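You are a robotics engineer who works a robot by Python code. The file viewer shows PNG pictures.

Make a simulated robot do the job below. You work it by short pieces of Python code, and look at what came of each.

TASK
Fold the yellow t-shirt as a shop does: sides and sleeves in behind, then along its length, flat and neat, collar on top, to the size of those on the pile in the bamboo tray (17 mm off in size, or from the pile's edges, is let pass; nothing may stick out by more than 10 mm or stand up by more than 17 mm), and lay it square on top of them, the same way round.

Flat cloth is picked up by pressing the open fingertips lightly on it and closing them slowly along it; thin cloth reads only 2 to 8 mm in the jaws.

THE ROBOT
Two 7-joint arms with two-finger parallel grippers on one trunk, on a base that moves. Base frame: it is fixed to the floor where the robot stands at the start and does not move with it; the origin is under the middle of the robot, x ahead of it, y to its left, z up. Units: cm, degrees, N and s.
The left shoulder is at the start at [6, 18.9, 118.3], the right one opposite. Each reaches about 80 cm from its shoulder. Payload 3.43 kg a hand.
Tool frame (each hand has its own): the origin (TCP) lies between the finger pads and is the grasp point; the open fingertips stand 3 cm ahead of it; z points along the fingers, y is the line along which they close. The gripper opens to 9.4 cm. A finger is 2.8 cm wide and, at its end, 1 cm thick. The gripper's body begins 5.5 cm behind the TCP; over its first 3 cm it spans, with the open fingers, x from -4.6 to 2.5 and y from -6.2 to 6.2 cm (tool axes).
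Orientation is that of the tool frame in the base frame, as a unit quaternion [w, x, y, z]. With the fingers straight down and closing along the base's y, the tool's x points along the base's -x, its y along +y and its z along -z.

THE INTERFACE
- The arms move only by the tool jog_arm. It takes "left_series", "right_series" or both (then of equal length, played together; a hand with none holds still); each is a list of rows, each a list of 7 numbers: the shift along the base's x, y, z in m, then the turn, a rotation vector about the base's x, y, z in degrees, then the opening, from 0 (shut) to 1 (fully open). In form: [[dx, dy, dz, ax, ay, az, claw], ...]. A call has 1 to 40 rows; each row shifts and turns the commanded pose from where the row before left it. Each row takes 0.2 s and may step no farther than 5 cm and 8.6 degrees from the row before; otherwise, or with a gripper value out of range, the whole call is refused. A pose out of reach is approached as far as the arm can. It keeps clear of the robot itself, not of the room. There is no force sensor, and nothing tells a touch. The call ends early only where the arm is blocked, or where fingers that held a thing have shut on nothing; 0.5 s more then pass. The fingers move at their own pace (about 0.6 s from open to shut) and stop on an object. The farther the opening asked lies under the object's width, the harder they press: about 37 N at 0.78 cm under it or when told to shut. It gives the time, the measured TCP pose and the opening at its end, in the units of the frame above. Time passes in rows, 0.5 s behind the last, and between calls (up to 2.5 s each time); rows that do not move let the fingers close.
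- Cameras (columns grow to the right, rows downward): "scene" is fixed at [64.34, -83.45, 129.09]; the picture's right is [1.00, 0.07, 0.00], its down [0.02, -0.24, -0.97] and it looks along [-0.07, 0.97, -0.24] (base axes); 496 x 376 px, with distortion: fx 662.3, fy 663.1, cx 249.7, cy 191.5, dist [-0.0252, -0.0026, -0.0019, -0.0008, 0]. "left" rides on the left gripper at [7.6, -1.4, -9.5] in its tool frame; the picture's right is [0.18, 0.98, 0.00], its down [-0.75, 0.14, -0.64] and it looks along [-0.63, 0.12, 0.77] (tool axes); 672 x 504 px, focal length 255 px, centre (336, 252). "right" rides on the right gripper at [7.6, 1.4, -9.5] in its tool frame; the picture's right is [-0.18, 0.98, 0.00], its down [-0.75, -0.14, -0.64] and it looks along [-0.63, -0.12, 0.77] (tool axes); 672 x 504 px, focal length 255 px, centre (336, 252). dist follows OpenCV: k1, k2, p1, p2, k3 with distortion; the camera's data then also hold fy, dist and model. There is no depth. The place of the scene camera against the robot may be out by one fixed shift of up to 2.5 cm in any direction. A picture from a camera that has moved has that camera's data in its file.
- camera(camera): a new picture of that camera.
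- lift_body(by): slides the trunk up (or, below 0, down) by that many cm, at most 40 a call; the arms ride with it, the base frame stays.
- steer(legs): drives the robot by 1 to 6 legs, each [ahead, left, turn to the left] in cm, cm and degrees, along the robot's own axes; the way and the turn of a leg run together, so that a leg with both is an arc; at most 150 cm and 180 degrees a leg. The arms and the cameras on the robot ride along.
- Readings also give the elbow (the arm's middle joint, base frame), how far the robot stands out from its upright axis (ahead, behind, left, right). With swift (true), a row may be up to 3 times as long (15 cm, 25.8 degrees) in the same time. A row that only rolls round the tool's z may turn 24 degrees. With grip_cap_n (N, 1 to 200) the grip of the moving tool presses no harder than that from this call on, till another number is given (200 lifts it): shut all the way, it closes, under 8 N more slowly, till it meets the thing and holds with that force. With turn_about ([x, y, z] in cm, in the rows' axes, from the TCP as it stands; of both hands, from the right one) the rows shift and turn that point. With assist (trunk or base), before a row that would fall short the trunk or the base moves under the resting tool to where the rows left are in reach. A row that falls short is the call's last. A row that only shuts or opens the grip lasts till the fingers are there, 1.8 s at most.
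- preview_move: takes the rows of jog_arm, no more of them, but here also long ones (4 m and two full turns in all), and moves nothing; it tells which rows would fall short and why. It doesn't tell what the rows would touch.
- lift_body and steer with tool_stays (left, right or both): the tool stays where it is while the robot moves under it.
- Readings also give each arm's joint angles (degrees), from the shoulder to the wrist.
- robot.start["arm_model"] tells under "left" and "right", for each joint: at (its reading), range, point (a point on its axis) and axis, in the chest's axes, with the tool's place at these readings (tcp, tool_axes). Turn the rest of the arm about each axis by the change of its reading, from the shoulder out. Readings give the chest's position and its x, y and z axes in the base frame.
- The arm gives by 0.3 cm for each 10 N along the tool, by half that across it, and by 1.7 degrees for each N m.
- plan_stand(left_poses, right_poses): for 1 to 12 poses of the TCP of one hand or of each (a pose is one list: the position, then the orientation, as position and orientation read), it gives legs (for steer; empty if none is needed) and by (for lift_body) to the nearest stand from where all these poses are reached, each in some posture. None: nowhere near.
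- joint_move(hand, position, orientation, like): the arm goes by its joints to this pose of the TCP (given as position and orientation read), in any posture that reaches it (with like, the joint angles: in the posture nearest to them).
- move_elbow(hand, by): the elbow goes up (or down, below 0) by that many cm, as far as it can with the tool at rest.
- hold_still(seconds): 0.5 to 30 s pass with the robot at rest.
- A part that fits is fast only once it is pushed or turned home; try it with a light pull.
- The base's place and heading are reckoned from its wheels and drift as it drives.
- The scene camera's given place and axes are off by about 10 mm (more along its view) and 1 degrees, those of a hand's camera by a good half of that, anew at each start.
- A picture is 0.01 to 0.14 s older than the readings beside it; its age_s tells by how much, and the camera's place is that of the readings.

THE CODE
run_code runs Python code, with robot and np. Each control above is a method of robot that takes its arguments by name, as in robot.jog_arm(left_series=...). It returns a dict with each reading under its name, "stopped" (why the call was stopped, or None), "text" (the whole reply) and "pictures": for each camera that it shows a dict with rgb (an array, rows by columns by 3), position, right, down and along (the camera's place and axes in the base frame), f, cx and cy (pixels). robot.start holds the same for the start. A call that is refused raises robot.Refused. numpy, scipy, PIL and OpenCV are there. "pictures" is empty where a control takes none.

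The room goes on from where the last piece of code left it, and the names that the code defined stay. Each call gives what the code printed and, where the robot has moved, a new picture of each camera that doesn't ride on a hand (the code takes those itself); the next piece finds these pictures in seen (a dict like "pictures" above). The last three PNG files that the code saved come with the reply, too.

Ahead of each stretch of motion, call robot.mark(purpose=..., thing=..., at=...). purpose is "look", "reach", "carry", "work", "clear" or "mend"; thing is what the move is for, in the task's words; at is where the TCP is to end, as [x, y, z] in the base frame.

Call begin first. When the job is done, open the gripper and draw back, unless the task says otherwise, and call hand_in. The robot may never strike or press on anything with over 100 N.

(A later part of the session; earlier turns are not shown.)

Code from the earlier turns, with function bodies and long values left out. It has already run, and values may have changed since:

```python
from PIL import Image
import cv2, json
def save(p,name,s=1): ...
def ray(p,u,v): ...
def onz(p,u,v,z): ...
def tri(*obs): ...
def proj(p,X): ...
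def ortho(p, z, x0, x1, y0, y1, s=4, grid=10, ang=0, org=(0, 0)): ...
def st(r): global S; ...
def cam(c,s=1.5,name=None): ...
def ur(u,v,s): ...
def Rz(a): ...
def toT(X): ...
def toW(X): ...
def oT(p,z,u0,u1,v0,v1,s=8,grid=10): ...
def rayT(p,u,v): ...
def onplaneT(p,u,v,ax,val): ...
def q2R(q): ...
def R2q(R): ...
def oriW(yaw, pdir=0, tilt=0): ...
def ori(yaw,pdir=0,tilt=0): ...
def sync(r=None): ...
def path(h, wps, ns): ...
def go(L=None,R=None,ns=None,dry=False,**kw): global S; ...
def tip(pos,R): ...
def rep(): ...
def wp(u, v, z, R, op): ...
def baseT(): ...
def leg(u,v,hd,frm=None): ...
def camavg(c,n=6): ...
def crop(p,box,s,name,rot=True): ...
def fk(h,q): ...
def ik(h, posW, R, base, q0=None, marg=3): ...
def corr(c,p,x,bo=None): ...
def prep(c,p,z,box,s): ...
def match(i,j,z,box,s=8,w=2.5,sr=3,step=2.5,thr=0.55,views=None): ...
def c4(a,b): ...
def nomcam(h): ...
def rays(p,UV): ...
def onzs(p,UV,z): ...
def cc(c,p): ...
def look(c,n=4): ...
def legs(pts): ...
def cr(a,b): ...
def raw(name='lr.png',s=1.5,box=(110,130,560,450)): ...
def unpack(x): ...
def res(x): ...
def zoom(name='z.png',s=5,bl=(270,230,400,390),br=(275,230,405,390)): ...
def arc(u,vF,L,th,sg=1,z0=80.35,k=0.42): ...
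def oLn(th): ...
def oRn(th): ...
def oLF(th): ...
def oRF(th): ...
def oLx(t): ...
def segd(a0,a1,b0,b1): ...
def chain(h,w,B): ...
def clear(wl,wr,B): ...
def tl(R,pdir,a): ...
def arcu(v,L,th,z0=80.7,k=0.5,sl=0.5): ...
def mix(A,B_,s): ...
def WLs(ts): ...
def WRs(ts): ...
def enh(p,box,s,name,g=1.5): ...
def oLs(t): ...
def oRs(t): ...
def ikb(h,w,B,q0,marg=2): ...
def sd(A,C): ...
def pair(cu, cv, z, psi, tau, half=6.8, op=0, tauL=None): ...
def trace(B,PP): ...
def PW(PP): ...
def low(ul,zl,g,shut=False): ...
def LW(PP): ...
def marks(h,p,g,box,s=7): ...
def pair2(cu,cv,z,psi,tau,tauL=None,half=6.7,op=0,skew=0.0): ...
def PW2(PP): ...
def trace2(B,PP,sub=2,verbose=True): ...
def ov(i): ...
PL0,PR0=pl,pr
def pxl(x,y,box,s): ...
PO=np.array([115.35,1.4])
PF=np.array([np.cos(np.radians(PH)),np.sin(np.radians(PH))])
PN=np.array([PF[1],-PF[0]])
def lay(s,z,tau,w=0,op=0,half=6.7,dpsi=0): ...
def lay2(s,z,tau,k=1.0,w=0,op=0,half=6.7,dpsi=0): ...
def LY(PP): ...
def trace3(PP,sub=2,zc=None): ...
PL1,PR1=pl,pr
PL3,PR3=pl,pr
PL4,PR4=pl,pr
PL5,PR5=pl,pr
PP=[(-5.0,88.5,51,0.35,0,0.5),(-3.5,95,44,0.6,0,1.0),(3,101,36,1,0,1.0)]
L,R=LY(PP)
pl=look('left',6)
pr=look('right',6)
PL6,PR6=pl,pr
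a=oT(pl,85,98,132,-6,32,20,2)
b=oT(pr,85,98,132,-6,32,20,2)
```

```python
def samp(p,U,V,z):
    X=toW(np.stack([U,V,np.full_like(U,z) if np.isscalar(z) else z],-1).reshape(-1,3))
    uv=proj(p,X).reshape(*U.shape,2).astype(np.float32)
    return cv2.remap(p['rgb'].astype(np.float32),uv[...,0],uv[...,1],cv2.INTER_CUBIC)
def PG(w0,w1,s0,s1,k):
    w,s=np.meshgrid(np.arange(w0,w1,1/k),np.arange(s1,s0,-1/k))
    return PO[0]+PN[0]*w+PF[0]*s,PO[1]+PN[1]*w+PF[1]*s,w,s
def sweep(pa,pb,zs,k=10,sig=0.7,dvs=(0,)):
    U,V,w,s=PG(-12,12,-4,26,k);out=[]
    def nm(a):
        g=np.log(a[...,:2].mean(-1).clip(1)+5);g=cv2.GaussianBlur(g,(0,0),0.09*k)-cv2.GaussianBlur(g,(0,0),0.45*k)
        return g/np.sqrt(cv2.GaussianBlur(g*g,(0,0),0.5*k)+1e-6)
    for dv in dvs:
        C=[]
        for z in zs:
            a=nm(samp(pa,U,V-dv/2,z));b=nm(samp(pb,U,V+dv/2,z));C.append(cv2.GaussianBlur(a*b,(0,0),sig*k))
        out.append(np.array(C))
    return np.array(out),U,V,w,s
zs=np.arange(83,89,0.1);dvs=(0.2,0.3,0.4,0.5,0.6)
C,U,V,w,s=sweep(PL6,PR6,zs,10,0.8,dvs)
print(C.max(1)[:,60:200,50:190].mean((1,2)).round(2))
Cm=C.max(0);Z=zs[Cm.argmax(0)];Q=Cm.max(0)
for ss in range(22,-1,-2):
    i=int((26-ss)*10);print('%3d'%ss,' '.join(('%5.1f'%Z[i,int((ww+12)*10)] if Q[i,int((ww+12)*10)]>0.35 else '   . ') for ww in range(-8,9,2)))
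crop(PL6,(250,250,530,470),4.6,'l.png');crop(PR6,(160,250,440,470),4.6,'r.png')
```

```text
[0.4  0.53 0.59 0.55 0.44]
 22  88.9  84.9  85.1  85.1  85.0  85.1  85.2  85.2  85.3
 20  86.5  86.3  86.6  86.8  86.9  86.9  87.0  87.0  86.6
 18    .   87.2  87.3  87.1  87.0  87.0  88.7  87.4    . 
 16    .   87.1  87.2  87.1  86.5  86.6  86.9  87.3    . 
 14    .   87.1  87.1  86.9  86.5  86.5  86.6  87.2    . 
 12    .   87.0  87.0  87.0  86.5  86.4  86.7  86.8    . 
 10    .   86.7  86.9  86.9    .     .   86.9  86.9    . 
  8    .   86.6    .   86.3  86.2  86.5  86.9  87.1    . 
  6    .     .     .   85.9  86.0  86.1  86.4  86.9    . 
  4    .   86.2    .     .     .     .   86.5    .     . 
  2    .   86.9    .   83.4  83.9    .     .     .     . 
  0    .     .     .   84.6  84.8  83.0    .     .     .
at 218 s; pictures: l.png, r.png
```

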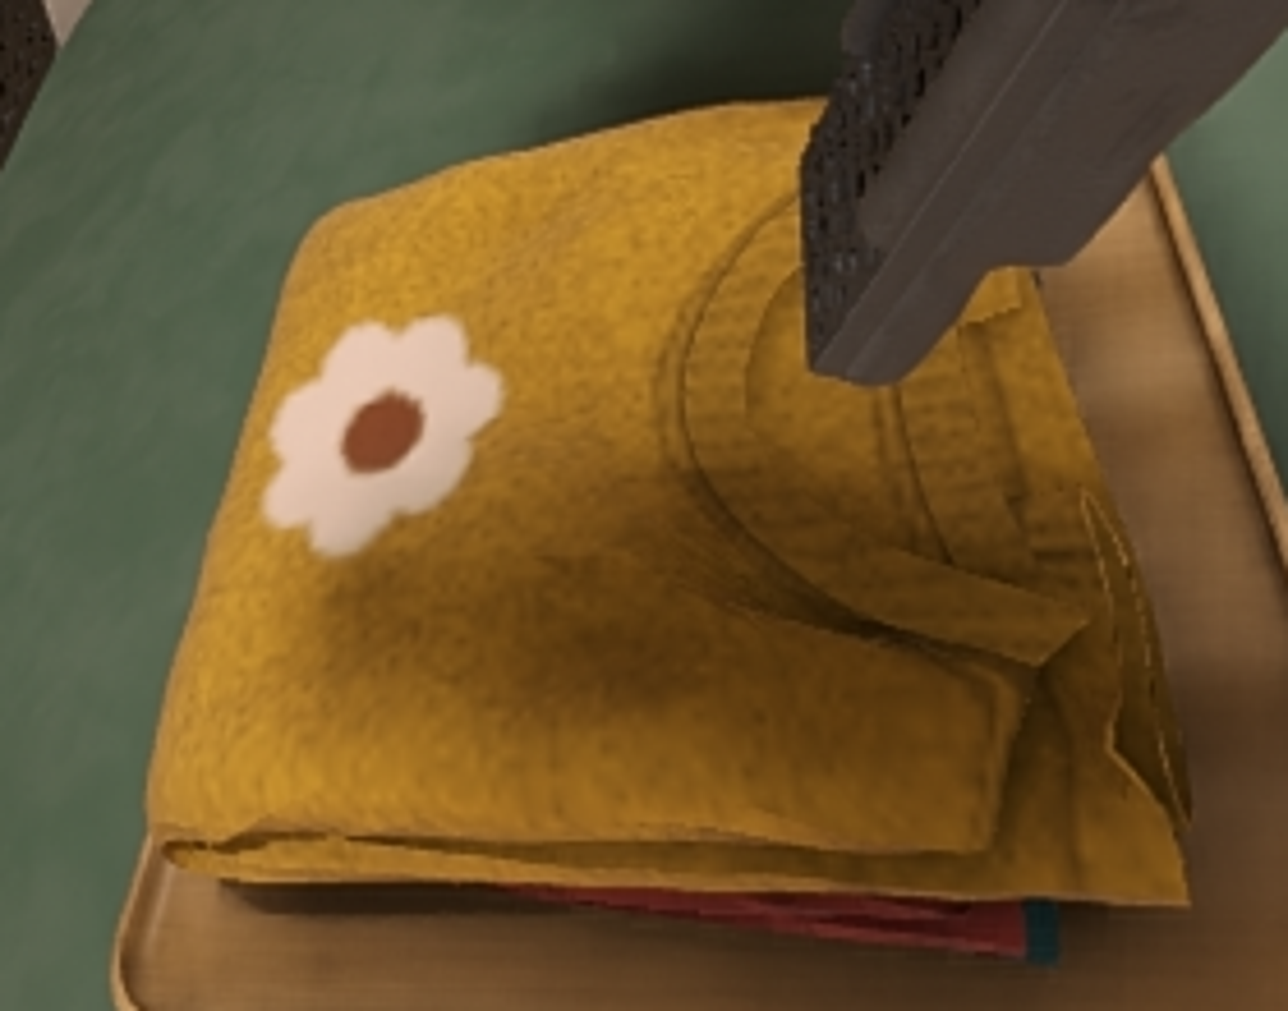

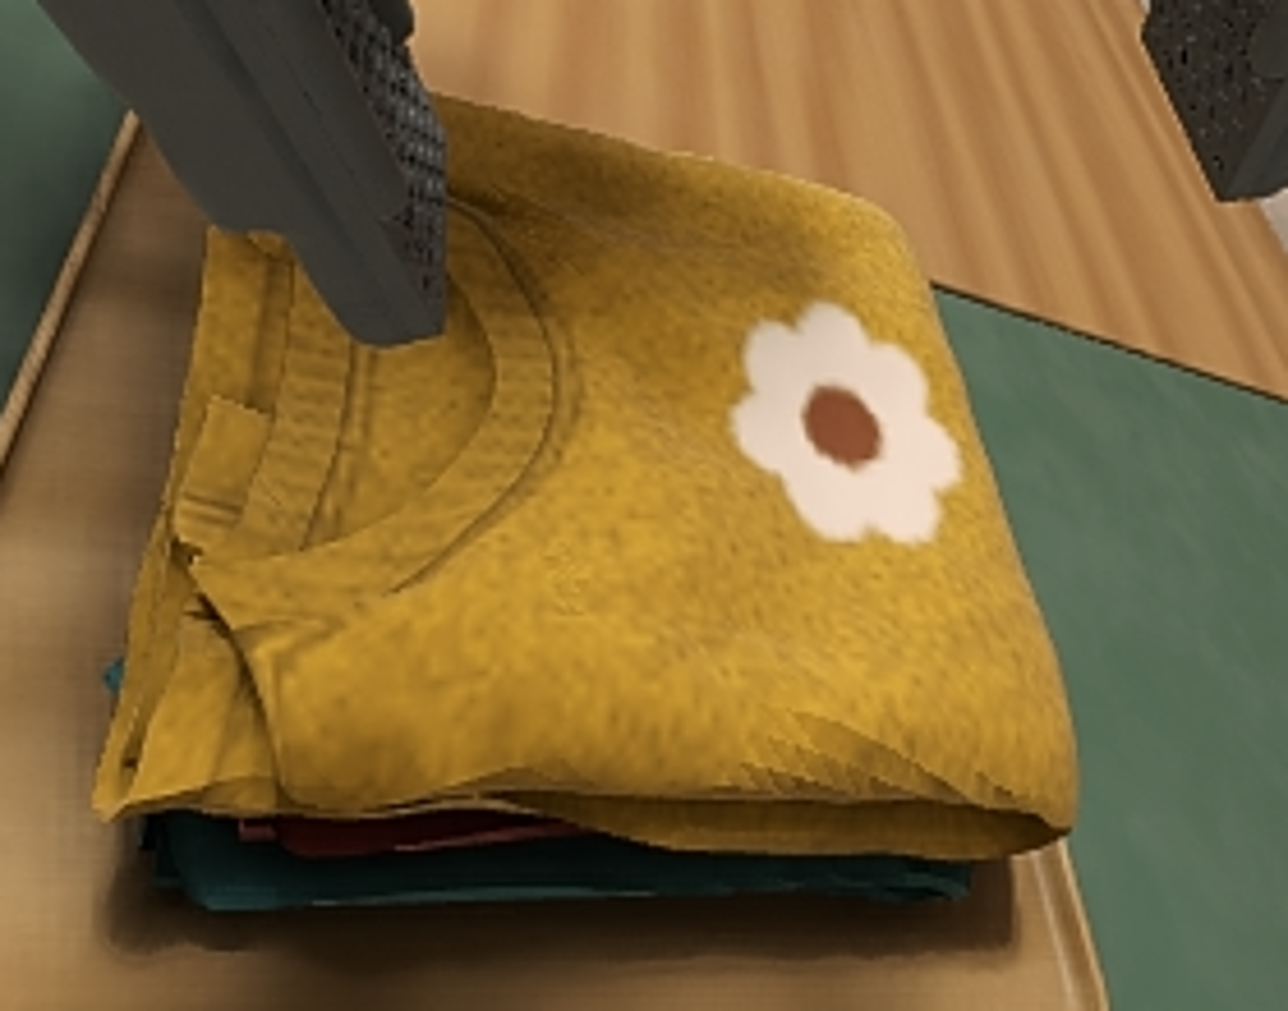

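```python
def toP(x):
    t=toT(x);d=t[:2]-PO;return np.array([d@PN,d@PF,t[2]]).round(2)
for k,a,b in(('L neck',(1090,622),(458,340)),('L shoulder',(992,848),(345,535)),('L hem corner',(1188,904),(515,535))):
    x,e=tri((PL6,*pxl(*a,(250,250),4.6)),(PL5,*pxl(*b,(190,180),3.2)));print(k,toP(x),e)
for k,a,b in(('R neck',(190,562),(895-672,312)),('R shoulder',(290,800),(990-672,500)),('R hem corner',(100,818),(862-672,487))):
    x,e=tri((PR6,*pxl(*a,(160,250),4.6)),(PR5,*pxl(*b,(275,180),3.2)));print(k,toP(x),e)
zs=np.arange(81.5,86.5,0.1)
for pa,pb in((PL0,PR0),(PL1,PR1)):
    C,U,V,w,s=sweep(pa,pb,zs,10,1.2,(0.2,0.35,0.5,0.65,0.8))
    Cm=C.max(0);Z=zs[Cm.argmax(0)];Q=Cm.max(0)
    for ss in range(21,0,-3):
        i=int((26-ss)*10);print('%3d'%ss,' '.join(('%5.1f'%Z[i,int((ww+12)*10)] if Q[i,int((ww+12)*10)]>0.3 else '   . ') for ww in range(-8,9,2)))
    print()
def oP(p,z,k=22,w0=-12,w1=12,s0=-4,s1=26):
    U,V,w,s=PG(w0,w1,s0,s1,k);a=np.clip(samp(p,U,V,z),0,255).astype(np.uint8).copy();ov=a.copy()
    for x in range(int(np.ceil(w0/2)*2),int(w1),2):
        cv2.line(ov,(int((x-w0)*k),0),(int((x-w0)*k),a.shape[0]),(0,255,255),1)
        for im in(a,ov):cv2.putText(im,str(x),(int((x-w0)*k)+2,12),0,0.4,(255,255,255),1)
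    for y in range(int(np.ceil(s0/2)*2),int(s1),2):
        cv2.line(ov,(0,int((s1-y)*k)),(a.shape[1],int((s1-y)*k)),(0,255,255),1)
        for im in(a,ov):cv2.putText(im,str(y),(2,int((s1-y)*k)-2),0,0.4,(255,255,255),1)
    return cv2.addWeighted(a,0.75,ov,0.25,0)
Image.fromarray(np.vstack([np.hstack([oP(PL0,83.3,26),oP(PR0,83.3,26)]),np.hstack([oP(PL6,84.5,26),oP(PR6,84.5,26)])])).save('o.png')
```

```text
L neck [-5.23 -0.85 85.63] [0.04, 0.04]
L shoulder [-8.68  1.34 85.77] [0.03, 0.03]
L hem corner [-8.57 -1.01 83.68] [0.16, 0.16]
R neck [ 4.93 -0.46 85.59] [0.1, 0.1]
R shoulder [ 8.64  1.93 85.37] [0.17, 0.17]
R hem corner [ 8.47 -0.73 84.07] [0.15, 0.15]
 21    .   84.0  83.8  83.5  83.4  85.5  85.6  84.0  84.4
 18  84.2  83.9  83.7  83.6  83.4  83.5  83.8  84.1  82.9
 15  84.0  83.8  83.6  83.5  83.3  83.5  83.8  84.1    . 
 12  83.9  83.6  83.5  83.5  83.5  83.5  83.7  83.9    . 
  9  83.8  83.5  83.5  83.5  83.6  83.5  83.6  83.8    . 
  6    .   83.3  83.3  83.3  83.1  83.2  83.5  83.6    . 
  3    .   82.9  83.0  82.9  82.8  82.9  83.1  83.4  83.5

 21    .     .     .   83.6    .     .     .     .     . 
 18    .   84.0  82.7  83.2  84.8  85.7  83.5  83.6  85.1
 15  85.1  83.8  83.6  83.5  83.4  83.5  83.8  84.1  85.0
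 12  83.7  83.7  83.6  83.5  83.5  83.5  83.7  83.9    . 
  9  83.7  83.5  83.5  83.6  83.6  83.6  83.7  83.8    . 
  6  83.6  83.5  83.4  83.3  83.2  83.2  83.5  83.7    . 
  3    .   83.3  83.2  83.0  82.9  83.0  83.2  83.4    .
at 218 s; pictures: o.png
```

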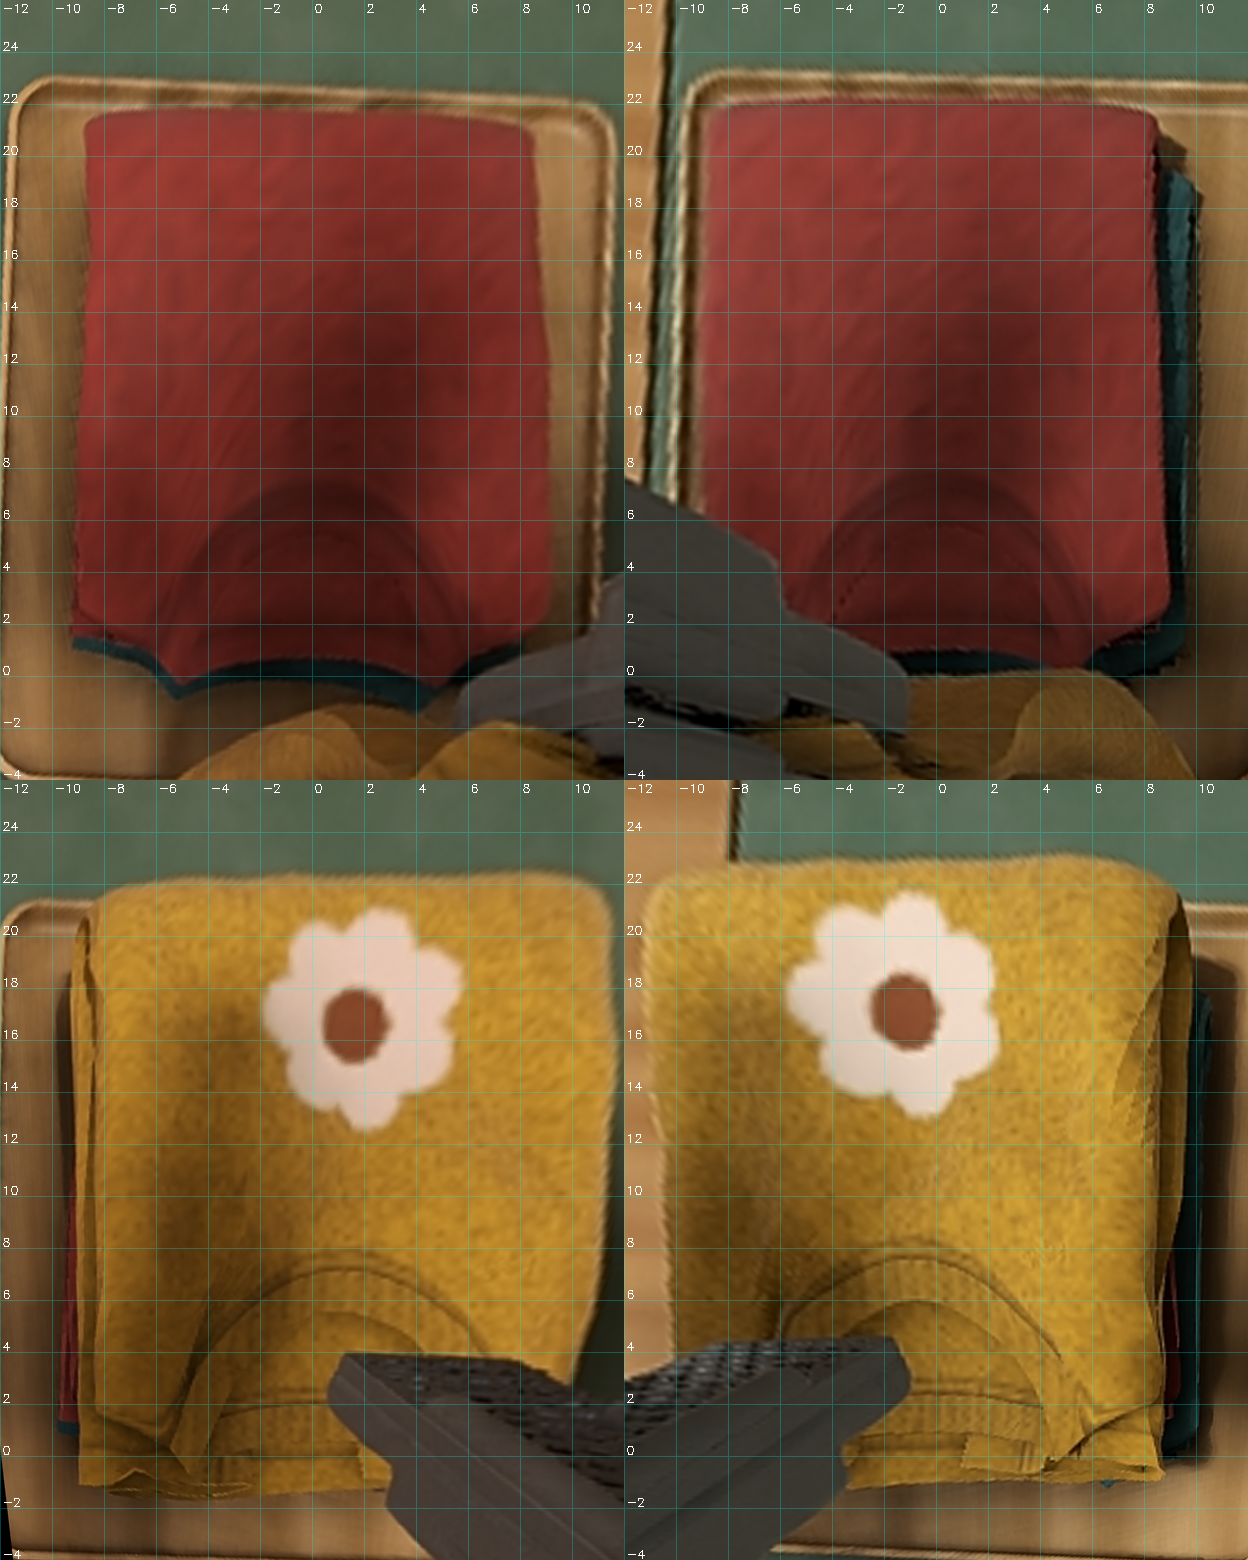

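```python
def fr(sf,zf,tau,g,k=1.0,w=0,half=6.7,shut=False):
    c,s_=np.cos(np.radians(tau)),np.sin(np.radians(tau))
    return (sf-g/2*c,zf-g/2*s_,tau,k,w,0 if shut else min(1,g/9.41),half,0)
PP=[fr(6.2,92,20,8.8),fr(5.8,87.6,13,8.6),fr(5.8,85.4,13,8.6),fr(4.6,85.4,13,8.6)]
trace3([(3,101,36,1,0,1,6.7,0)]+PP,2)
robot.mark(purpose='mend',thing='top half of the yellow t-shirt, to cover the hem',at=[float(x) for x in lay2(*fr(3.8,85.4,13,8.6))[0][0]])
L,R=LY(PP)
r=go(L,R,ns=[6,4,4,4])
pl=look('left',5);pr=look('right',5)
PL7,PR7=pl,pr
raw('lr.png',1.5,(110,160,560,500))
Image.fromarray(np.hstack([oP(pl,84.0,26),oP(pr,84.0,26)])).save('o.png')
print(toP(pl['position']),toP(pr['position']))
```

```text
[3.0, 101.0, 36.0, 1.0, 0.0, 1.0, 6.7, 0.0] 0.0 0.0 [-13, 24, 52, 93, 0, -26, -78] [-18, 43, 21, 111, 0, -31, -77] [9.0, 10.0]
[2.5, 95.7, 28.0, 1.0, 0.0, 1.0, 6.7, 0.0] 0.0 0.0 [-13, 34, 49, 86, 0, -18, -77] [-18, 51, 19, 103, 0, -22, -76] [7.0, 8.0]
[2.1, 90.5, 20.0, 1.0, 0.0, 0.9, 6.7, 0.0] 0.0 0.0 [-13, 45, 45, 77, -1, -8, -76] [-18, 60, 17, 94, 0, -12, -75] [5.0, 6.0]
[1.8, 88.6, 16.5, 1.0, 0.0, 0.9, 6.7, 0.0] 0.0 0.0 [-13, 50, 43, 74, -2, -4, -74] [-18, 64, 15, 90, 0, -7, -74] [4.0, 5.0]
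[1.6, 86.6, 13.0, 1.0, 0.0, 0.9, 6.7, 0.0] 0.0 0.0 [-13, 54, 42, 68, 3, 2, -78] [-18, 68, 13, 86, 1, -2, -75] [3.0, 4.0]
[1.6, 85.5, 13.0, 1.0, 0.0, 0.9, 6.7, 0.0] 0.0 0.0 [-13, 56, 43, 66, 3, 2, -79] [-18, 70, 13, 84, 1, -2, -75] [3.0, 4.0]
[1.6, 84.4, 13.0, 1.0, 0.0, 0.9, 6.7, 0.0] 0.0 0.0 [-13, 58, 43, 64, 4, 1, -79] [-18, 72, 13, 83, 1, -2, -75] [3.0, 4.0]
[1.0, 84.4, 13.0, 1.0, 0.0, 0.9, 6.7, 0.0] 0.0 0.0 [-14, 56, 46, 63, 5, 1, -81] [-18, 72, 14, 84, 1, -3, -74] [3.0, 4.0]
[0.4, 84.4, 13.0, 1.0, 0.0, 0.9, 6.7, 0.0] 0.0 0.0 [-14, 54, 49, 62, 6, 1, -82] [-19, 71, 15, 85, 0, -4, -74] [4.0, 4.0]
left tipT [108.83   1.66  84.32] err [ 0.1   0.31 -0.11] [-0.2 -0.1 -0.1] w 8.5 J [-13.9, 57.0, 42.5, 67.7, 0.1, -0.5, -75.2] elb [106. -13. 133.]
right tipT [122.14   2.4   84.27] err [ 0.06  0.23 -0.16] [-0.2  0.1 -0.1] w 8.76 J [-18.3, 72.4, 11.4, 87.1, -2.5, -4.5, -71.0] elb [127. -10. 133.]
[-14.38  -3.14  95.36] [15.33 -3.87 95.84]
at 223 s; pictures: scene, lr.png, o.png
```

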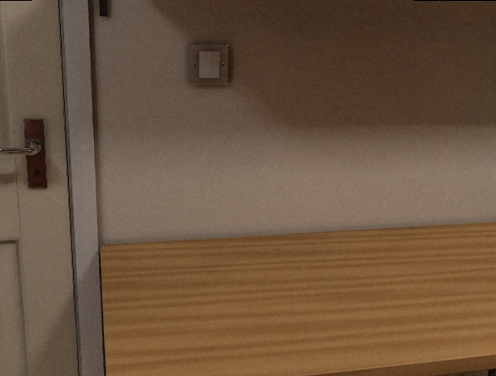

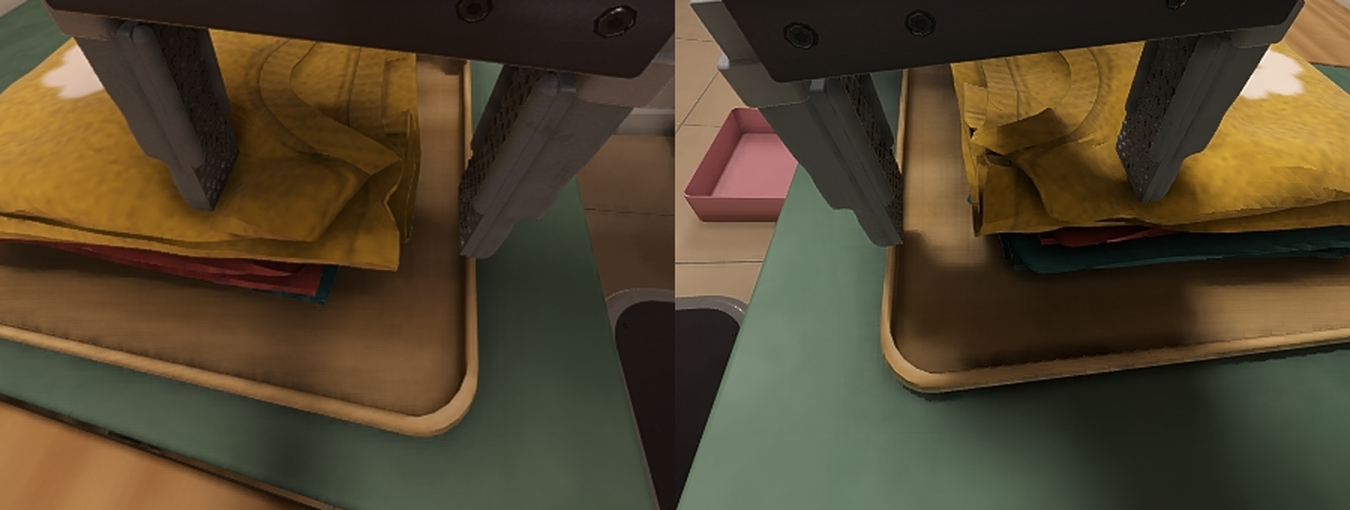

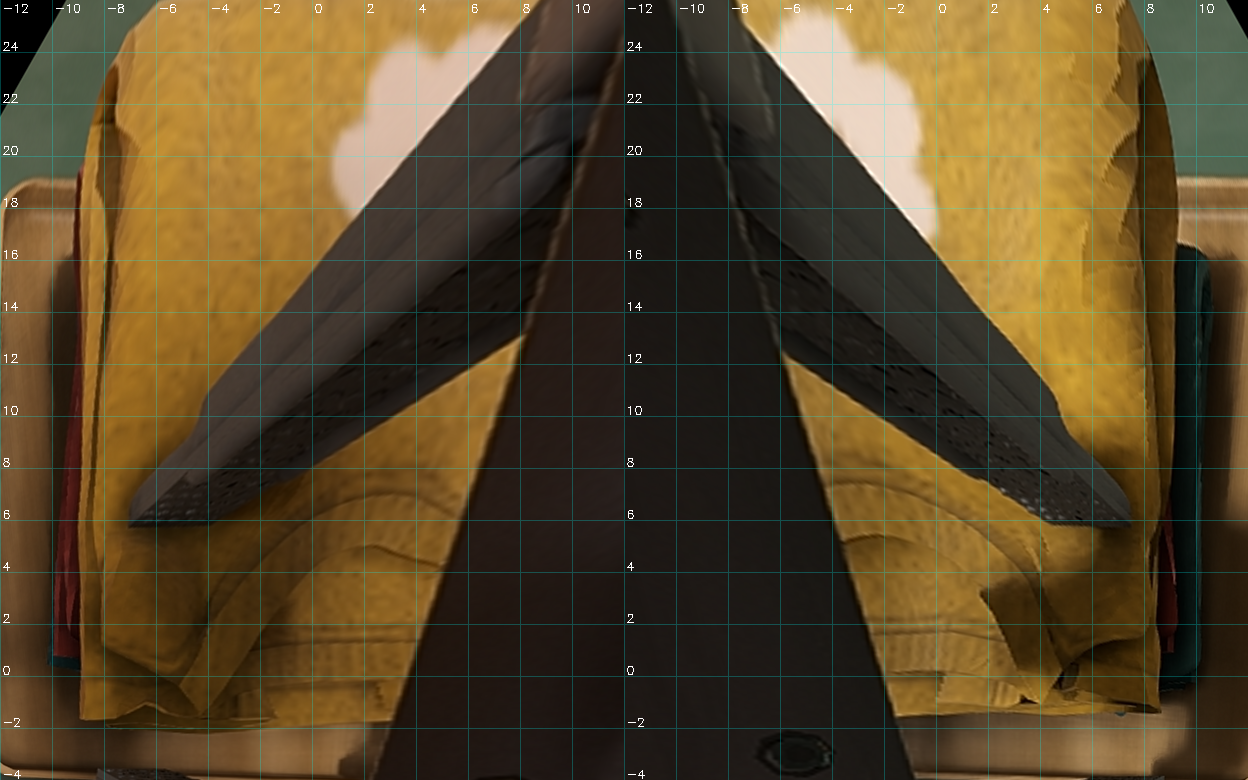

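```python
rows=[]
for z in(80.9,82.7):
    rows.append(np.hstack([oP(PL6,z,28,-13,-1,-7,5),oP(PL7,z,28,-13,-1,-7,5),oP(PR6,z,28,1,13,-7,5),oP(PR7,z,28,1,13,-7,5)]))
a=np.vstack(rows);a=(255*np.clip(a/200.,0,1)**0.7).astype(np.uint8)
Image.fromarray(a).save('o.png')
rows=[]
for z in(83.8,85.6):
    rows.append(np.hstack([oP(PL6,z,28,-13,-1,-4,8),oP(PL7,z,28,-13,-1,-4,8),oP(PR6,z,28,1,13,-4,8),oP(PR7,z,28,1,13,-4,8)]))
a=np.vstack(rows);a=(255*np.clip(a/200.,0,1)**0.7).astype(np.uint8)
Image.fromarray(a).save('o2.png')
print(toP(PL6['position']),toP(PR6['position']))
```

```text
[-15.39  -4.19 108.92] [ 16.49  -5.03 108.96]
at 223 s; pictures: o.png, o2.png
```

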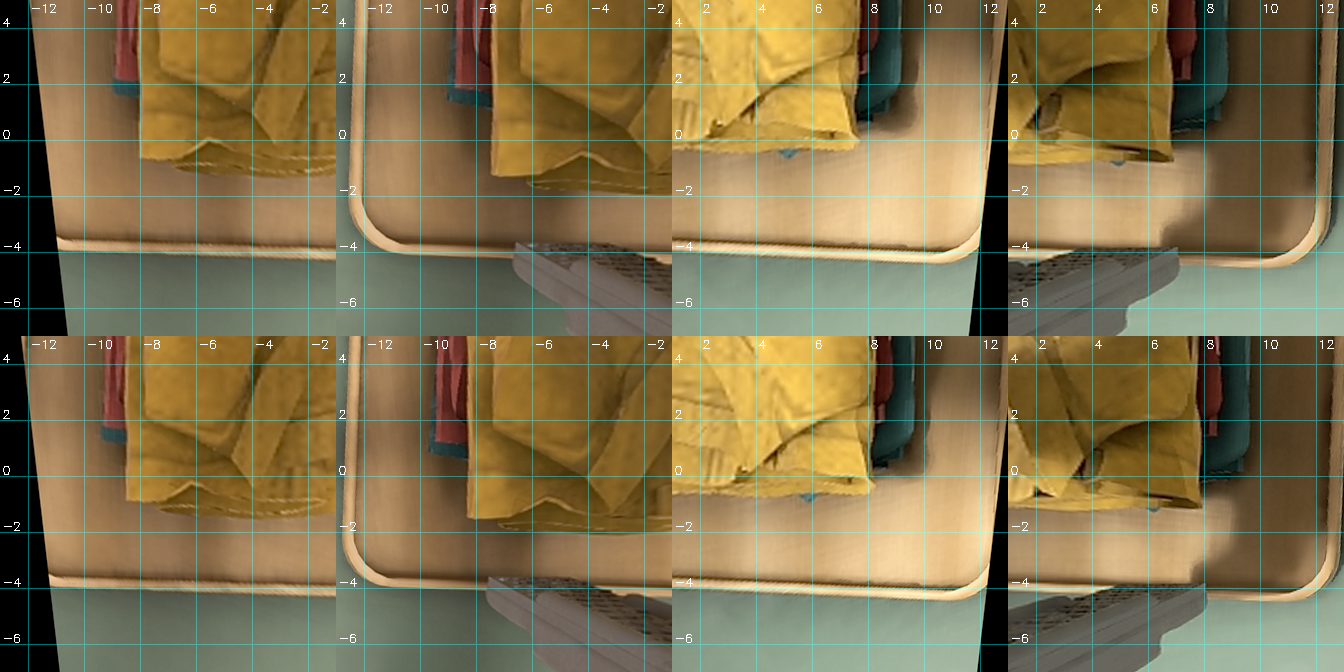

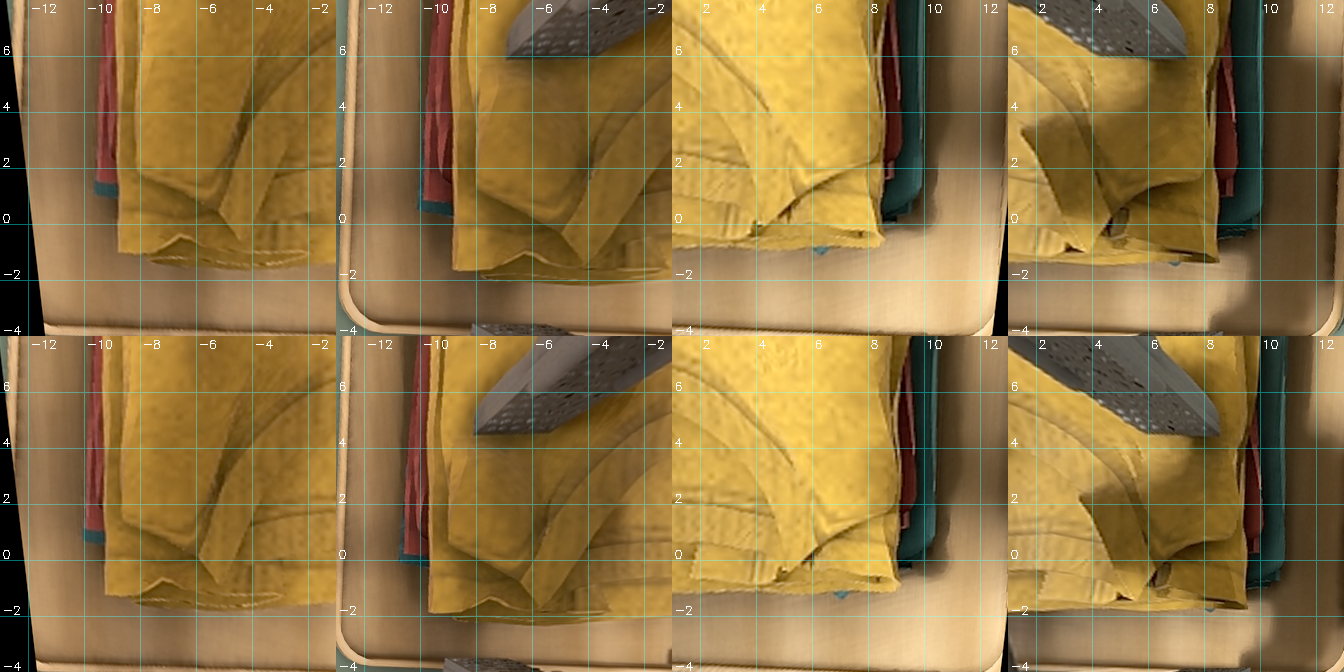

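```python
L,R=LY([fr(3.4,85.4,13,8.6)])
r=go(L,R,ns=[4])
pl=look('left',5);pr=look('right',5)
PL8,PR8=pl,pr
raw('lr.png',1.5,(60,160,610,460))
rows=[]
for z in(83.8,85.6):
    rows.append(np.hstack([oP(PL7,z,28,-13,-1,-5,7),oP(PL8,z,28,-13,-1,-5,7),oP(PR7,z,28,1,13,-5,7),oP(PR8,z,28,1,13,-5,7)]))
a=np.vstack(rows);a=(255*np.clip(a/200.,0,1)**0.7).astype(np.uint8)
Image.fromarray(a).save('o2.png')
```

```text
left tipT [108.94   0.38  84.31] err [ 0.17  0.26 -0.12] [-0.4  0.3 -0.1] w 8.5 J [-14.5, 58.5, 39.1, 73.2, 4.9, -4.1, -79.4] elb [106. -13. 134.]
right tipT [122.21   1.24  84.31] err [ 0.04  0.25 -0.12] [-0.  -0.1 -0.1] w 8.76 J [-19.0, 70.5, 15.3, 87.0, 0.3, -6.3, -73.2] elb [127. -11. 134.]
at 227 s; pictures: scene, lr.png, o2.png
```

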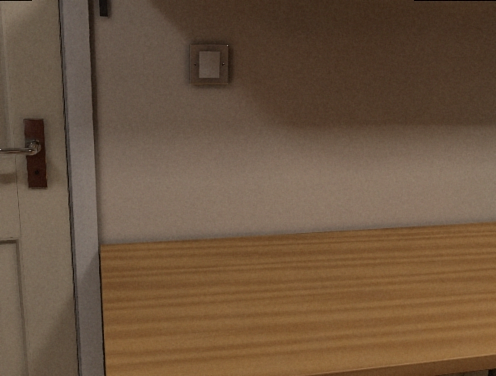

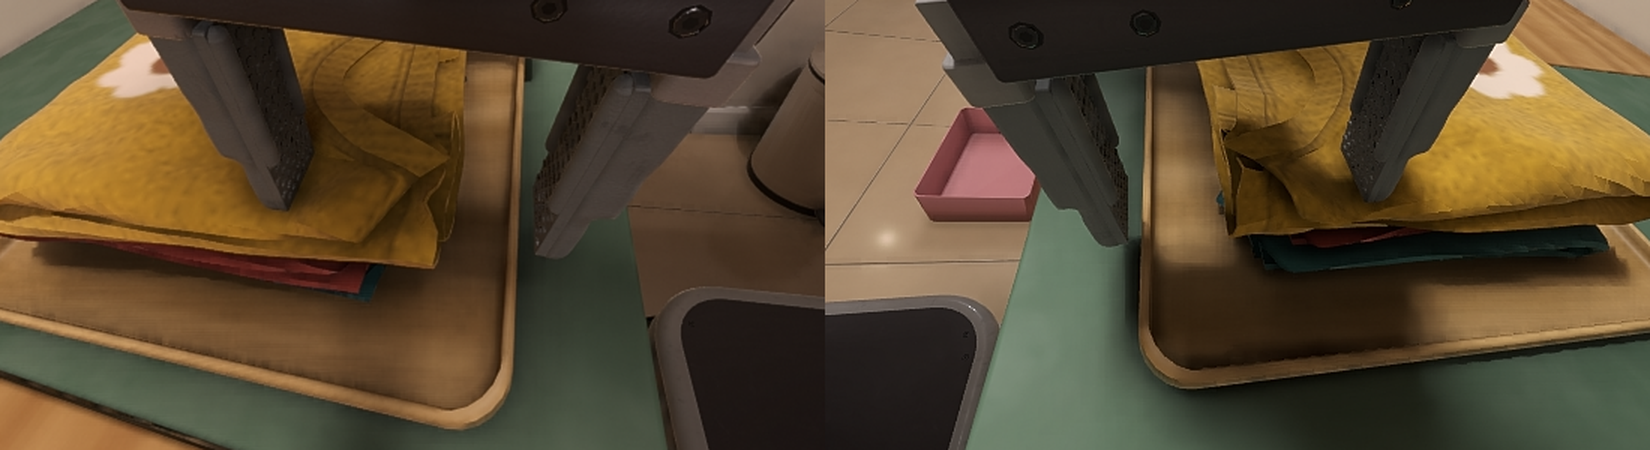

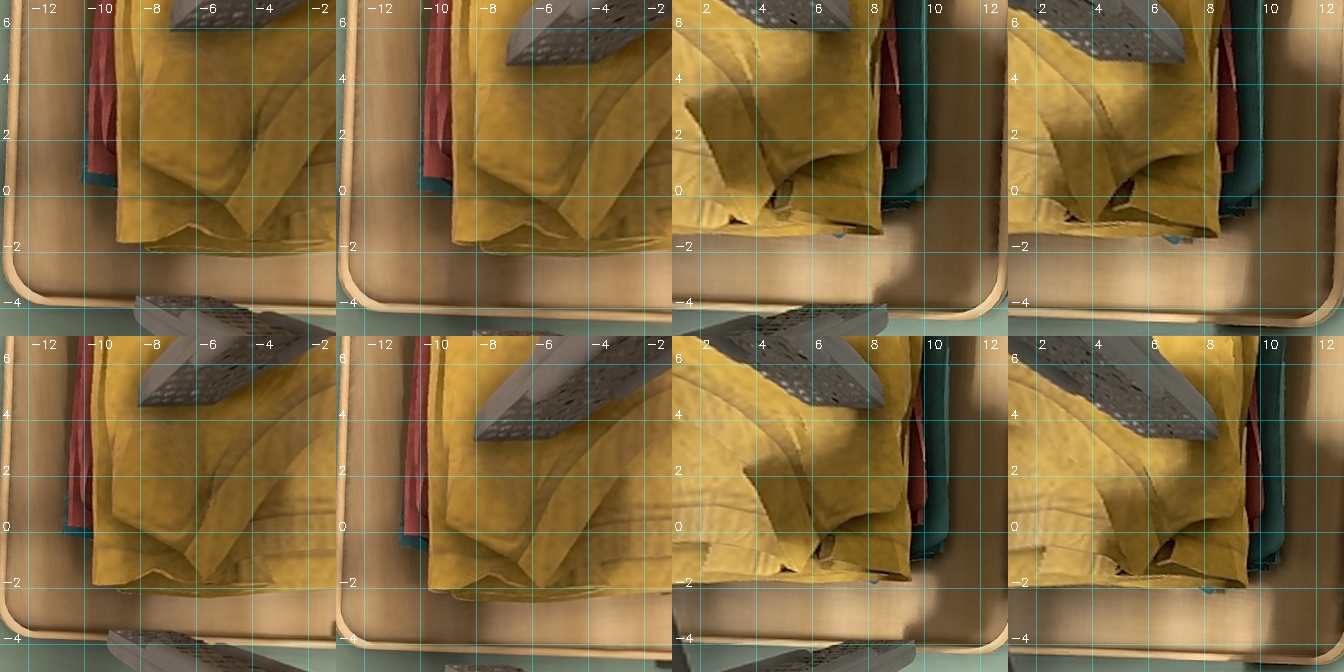

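```python
L,R=LY([fr(3.5,84.7,13,8.6),fr(2.5,84.7,13,8.6)])
r=go(L,R,ns=[2,4])
pl=look('left',5);pr=look('right',5)
PL9,PR9=pl,pr
raw('lr.png',1.5,(60,160,610,460))
def cmp(pla,pra,plb,prb,zs=(83.8,85.4),s0=-5,s1=7,name='o2.png'):
    rows=[np.hstack([oP(pla,z,28,-13,-1,s0,s1),oP(plb,z,28,-13,-1,s0,s1),oP(pra,z,28,1,13,s0,s1),oP(prb,z,28,1,13,s0,s1)]) for z in zs]
    a=np.vstack(rows);a=(255*np.clip(a/200.,0,1)**0.7).astype(np.uint8);Image.fromarray(a).save(name)
cmp(PL8,PR8,PL9,PR9)
```

```text
left tipT [108.98  -0.47  83.59] err [ 0.13  0.29 -0.14] [-0.2 -0.2 -0.1] w 8.5 J [-14.6, 58.6, 40.9, 72.9, -1.6, -5.7, -72.8] elb [106. -13. 133.]
right tipT [122.32   0.37  83.6 ] err [ 0.08  0.29 -0.13] [-0.  -0.2 -0.2] w 8.47 J [-19.3, 70.9, 16.3, 87.5, 0.9, -8.3, -73.4] elb [126. -11. 133.]
at 231 s; pictures: scene, lr.png, o2.png
```

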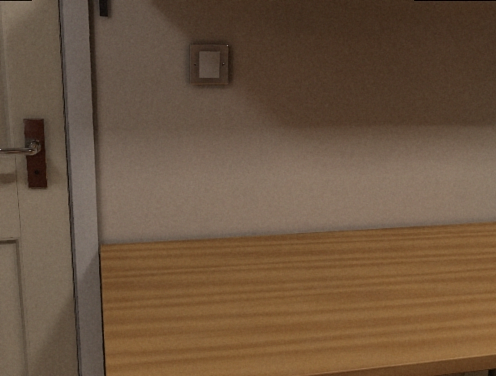

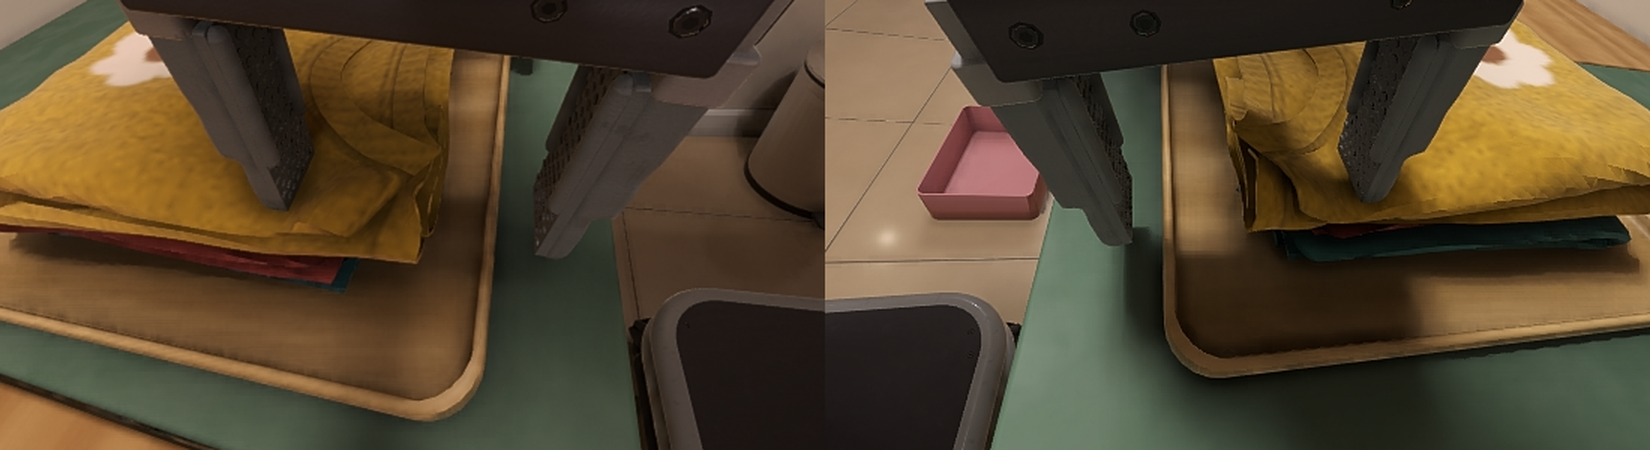

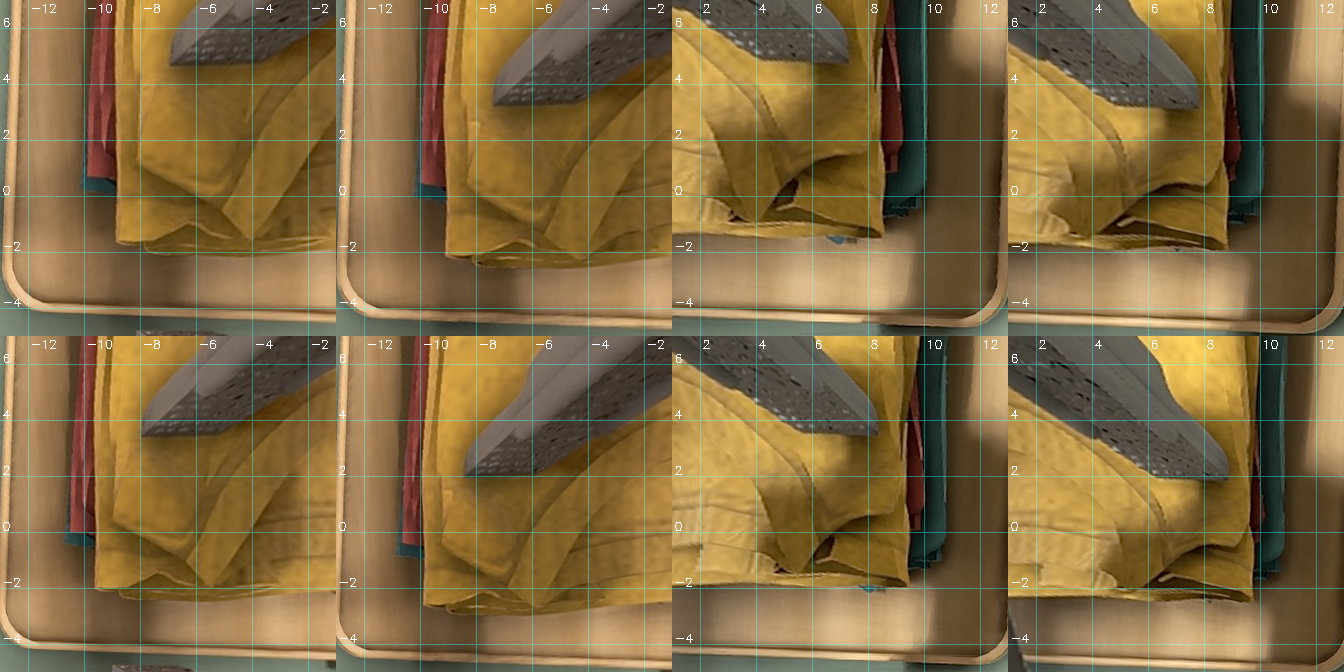

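```python
rows=[np.hstack([oP(p,80.0,18,-19,-1,-14,4) for p in(PL5,PL6,PL7,PL9)]),np.hstack([oP(p,80.0,18,-1,17,-14,4) for p in(PR5,PR6,PR7,PR9)]),
np.hstack([oP(p,80.0,18,-19,-1,-14,4) for p in(PL0,PL3,PL4,PL8)]),np.hstack([oP(p,80.0,18,-1,17,-14,4) for p in(PR0,PR3,PR4,PR8)])]
a=np.vstack(rows);a=(255*np.clip(a/200.,0,1)**0.7).astype(np.uint8);Image.fromarray(a).save('o.png')
print(S['robot x, y, heading'],S['chest position'])
```

```text
[166.55, -14.12, 110.2] [166.66, -14.12, 130.65]
at 231 s; pictures: o.png
```

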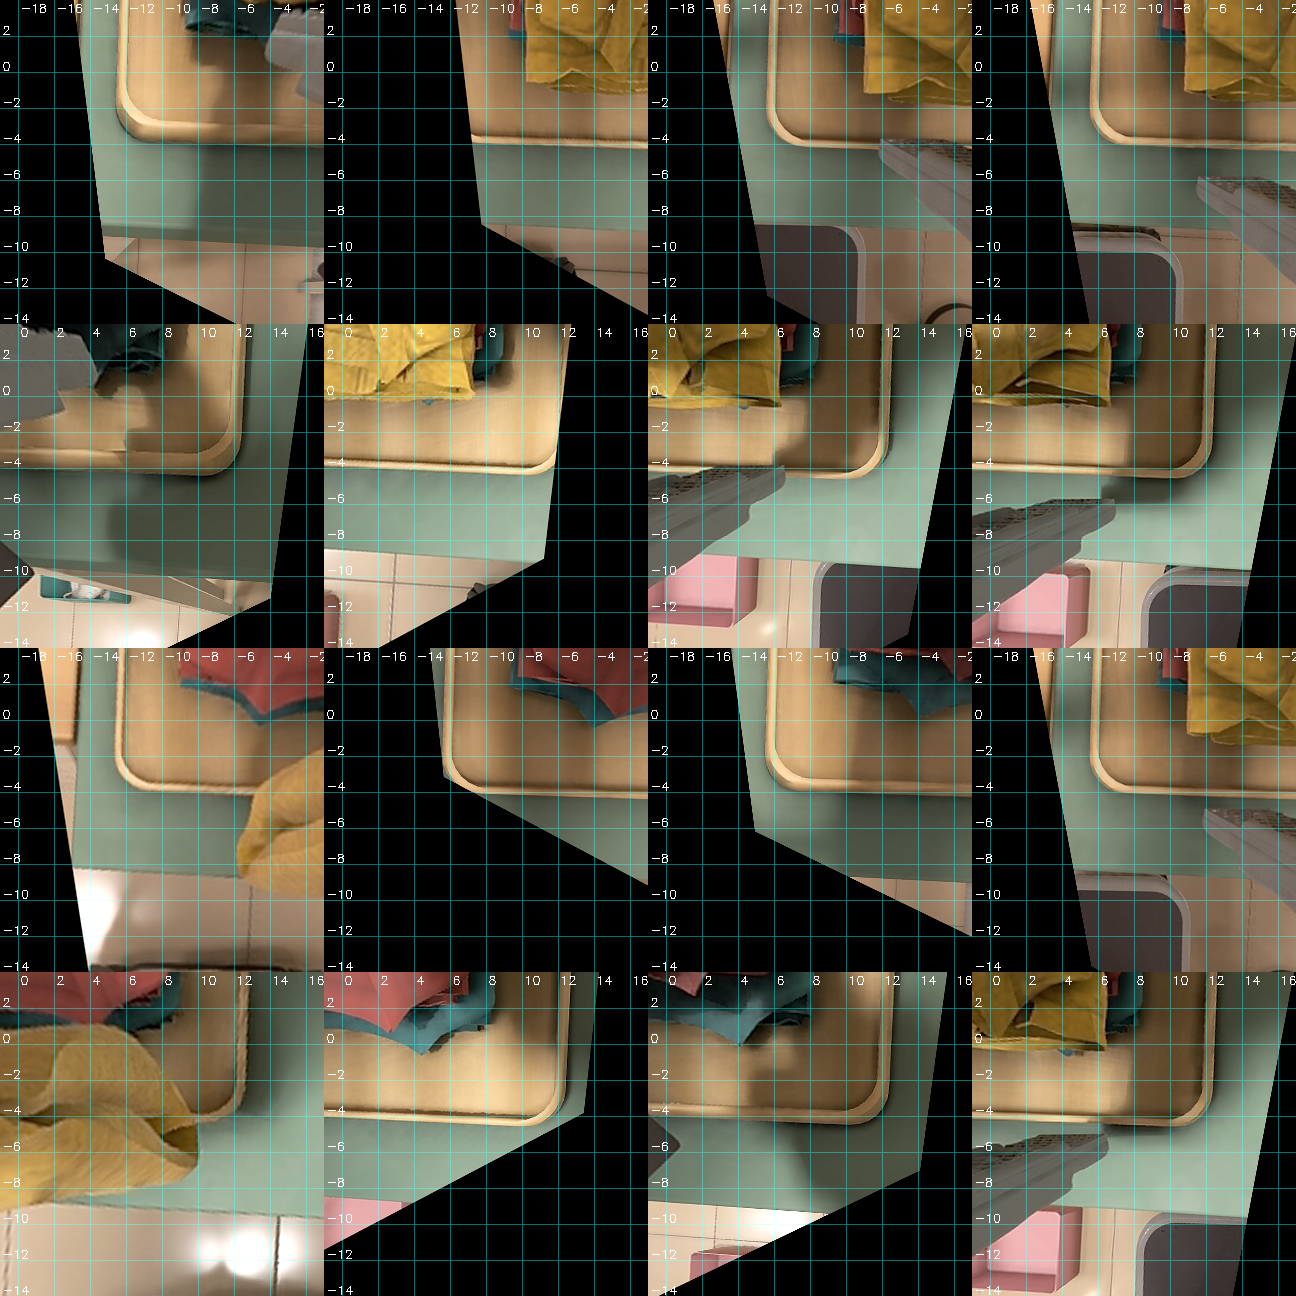

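```python
rows=[np.hstack([oP(p,86.8,16,-11,9,4,24) for p in(PL6,PL7,PL8,PL9)]),np.hstack([oP(p,86.8,16,-9,11,4,24) for p in(PR6,PR7,PR8,PR9)])]
a=np.vstack(rows);Image.fromarray(a).save('o.png')
def big(p,box,s):
    a=np.asarray(Image.fromarray(p['rgb']).rotate(180).crop(box).resize((int((box[2]-box[0])*s),int((box[3]-box[1])*s)),Image.LANCZOS))
    return (255*np.clip(a/190.,0,1)**0.7).astype(np.uint8)
Image.fromarray(np.vstack([big(PL9,(0,170,400,380),3.3),big(PR9,(272,150,672,360),3.3)])).save('z.png')
```

```text
at 231 s; pictures: o.png, z.png
```

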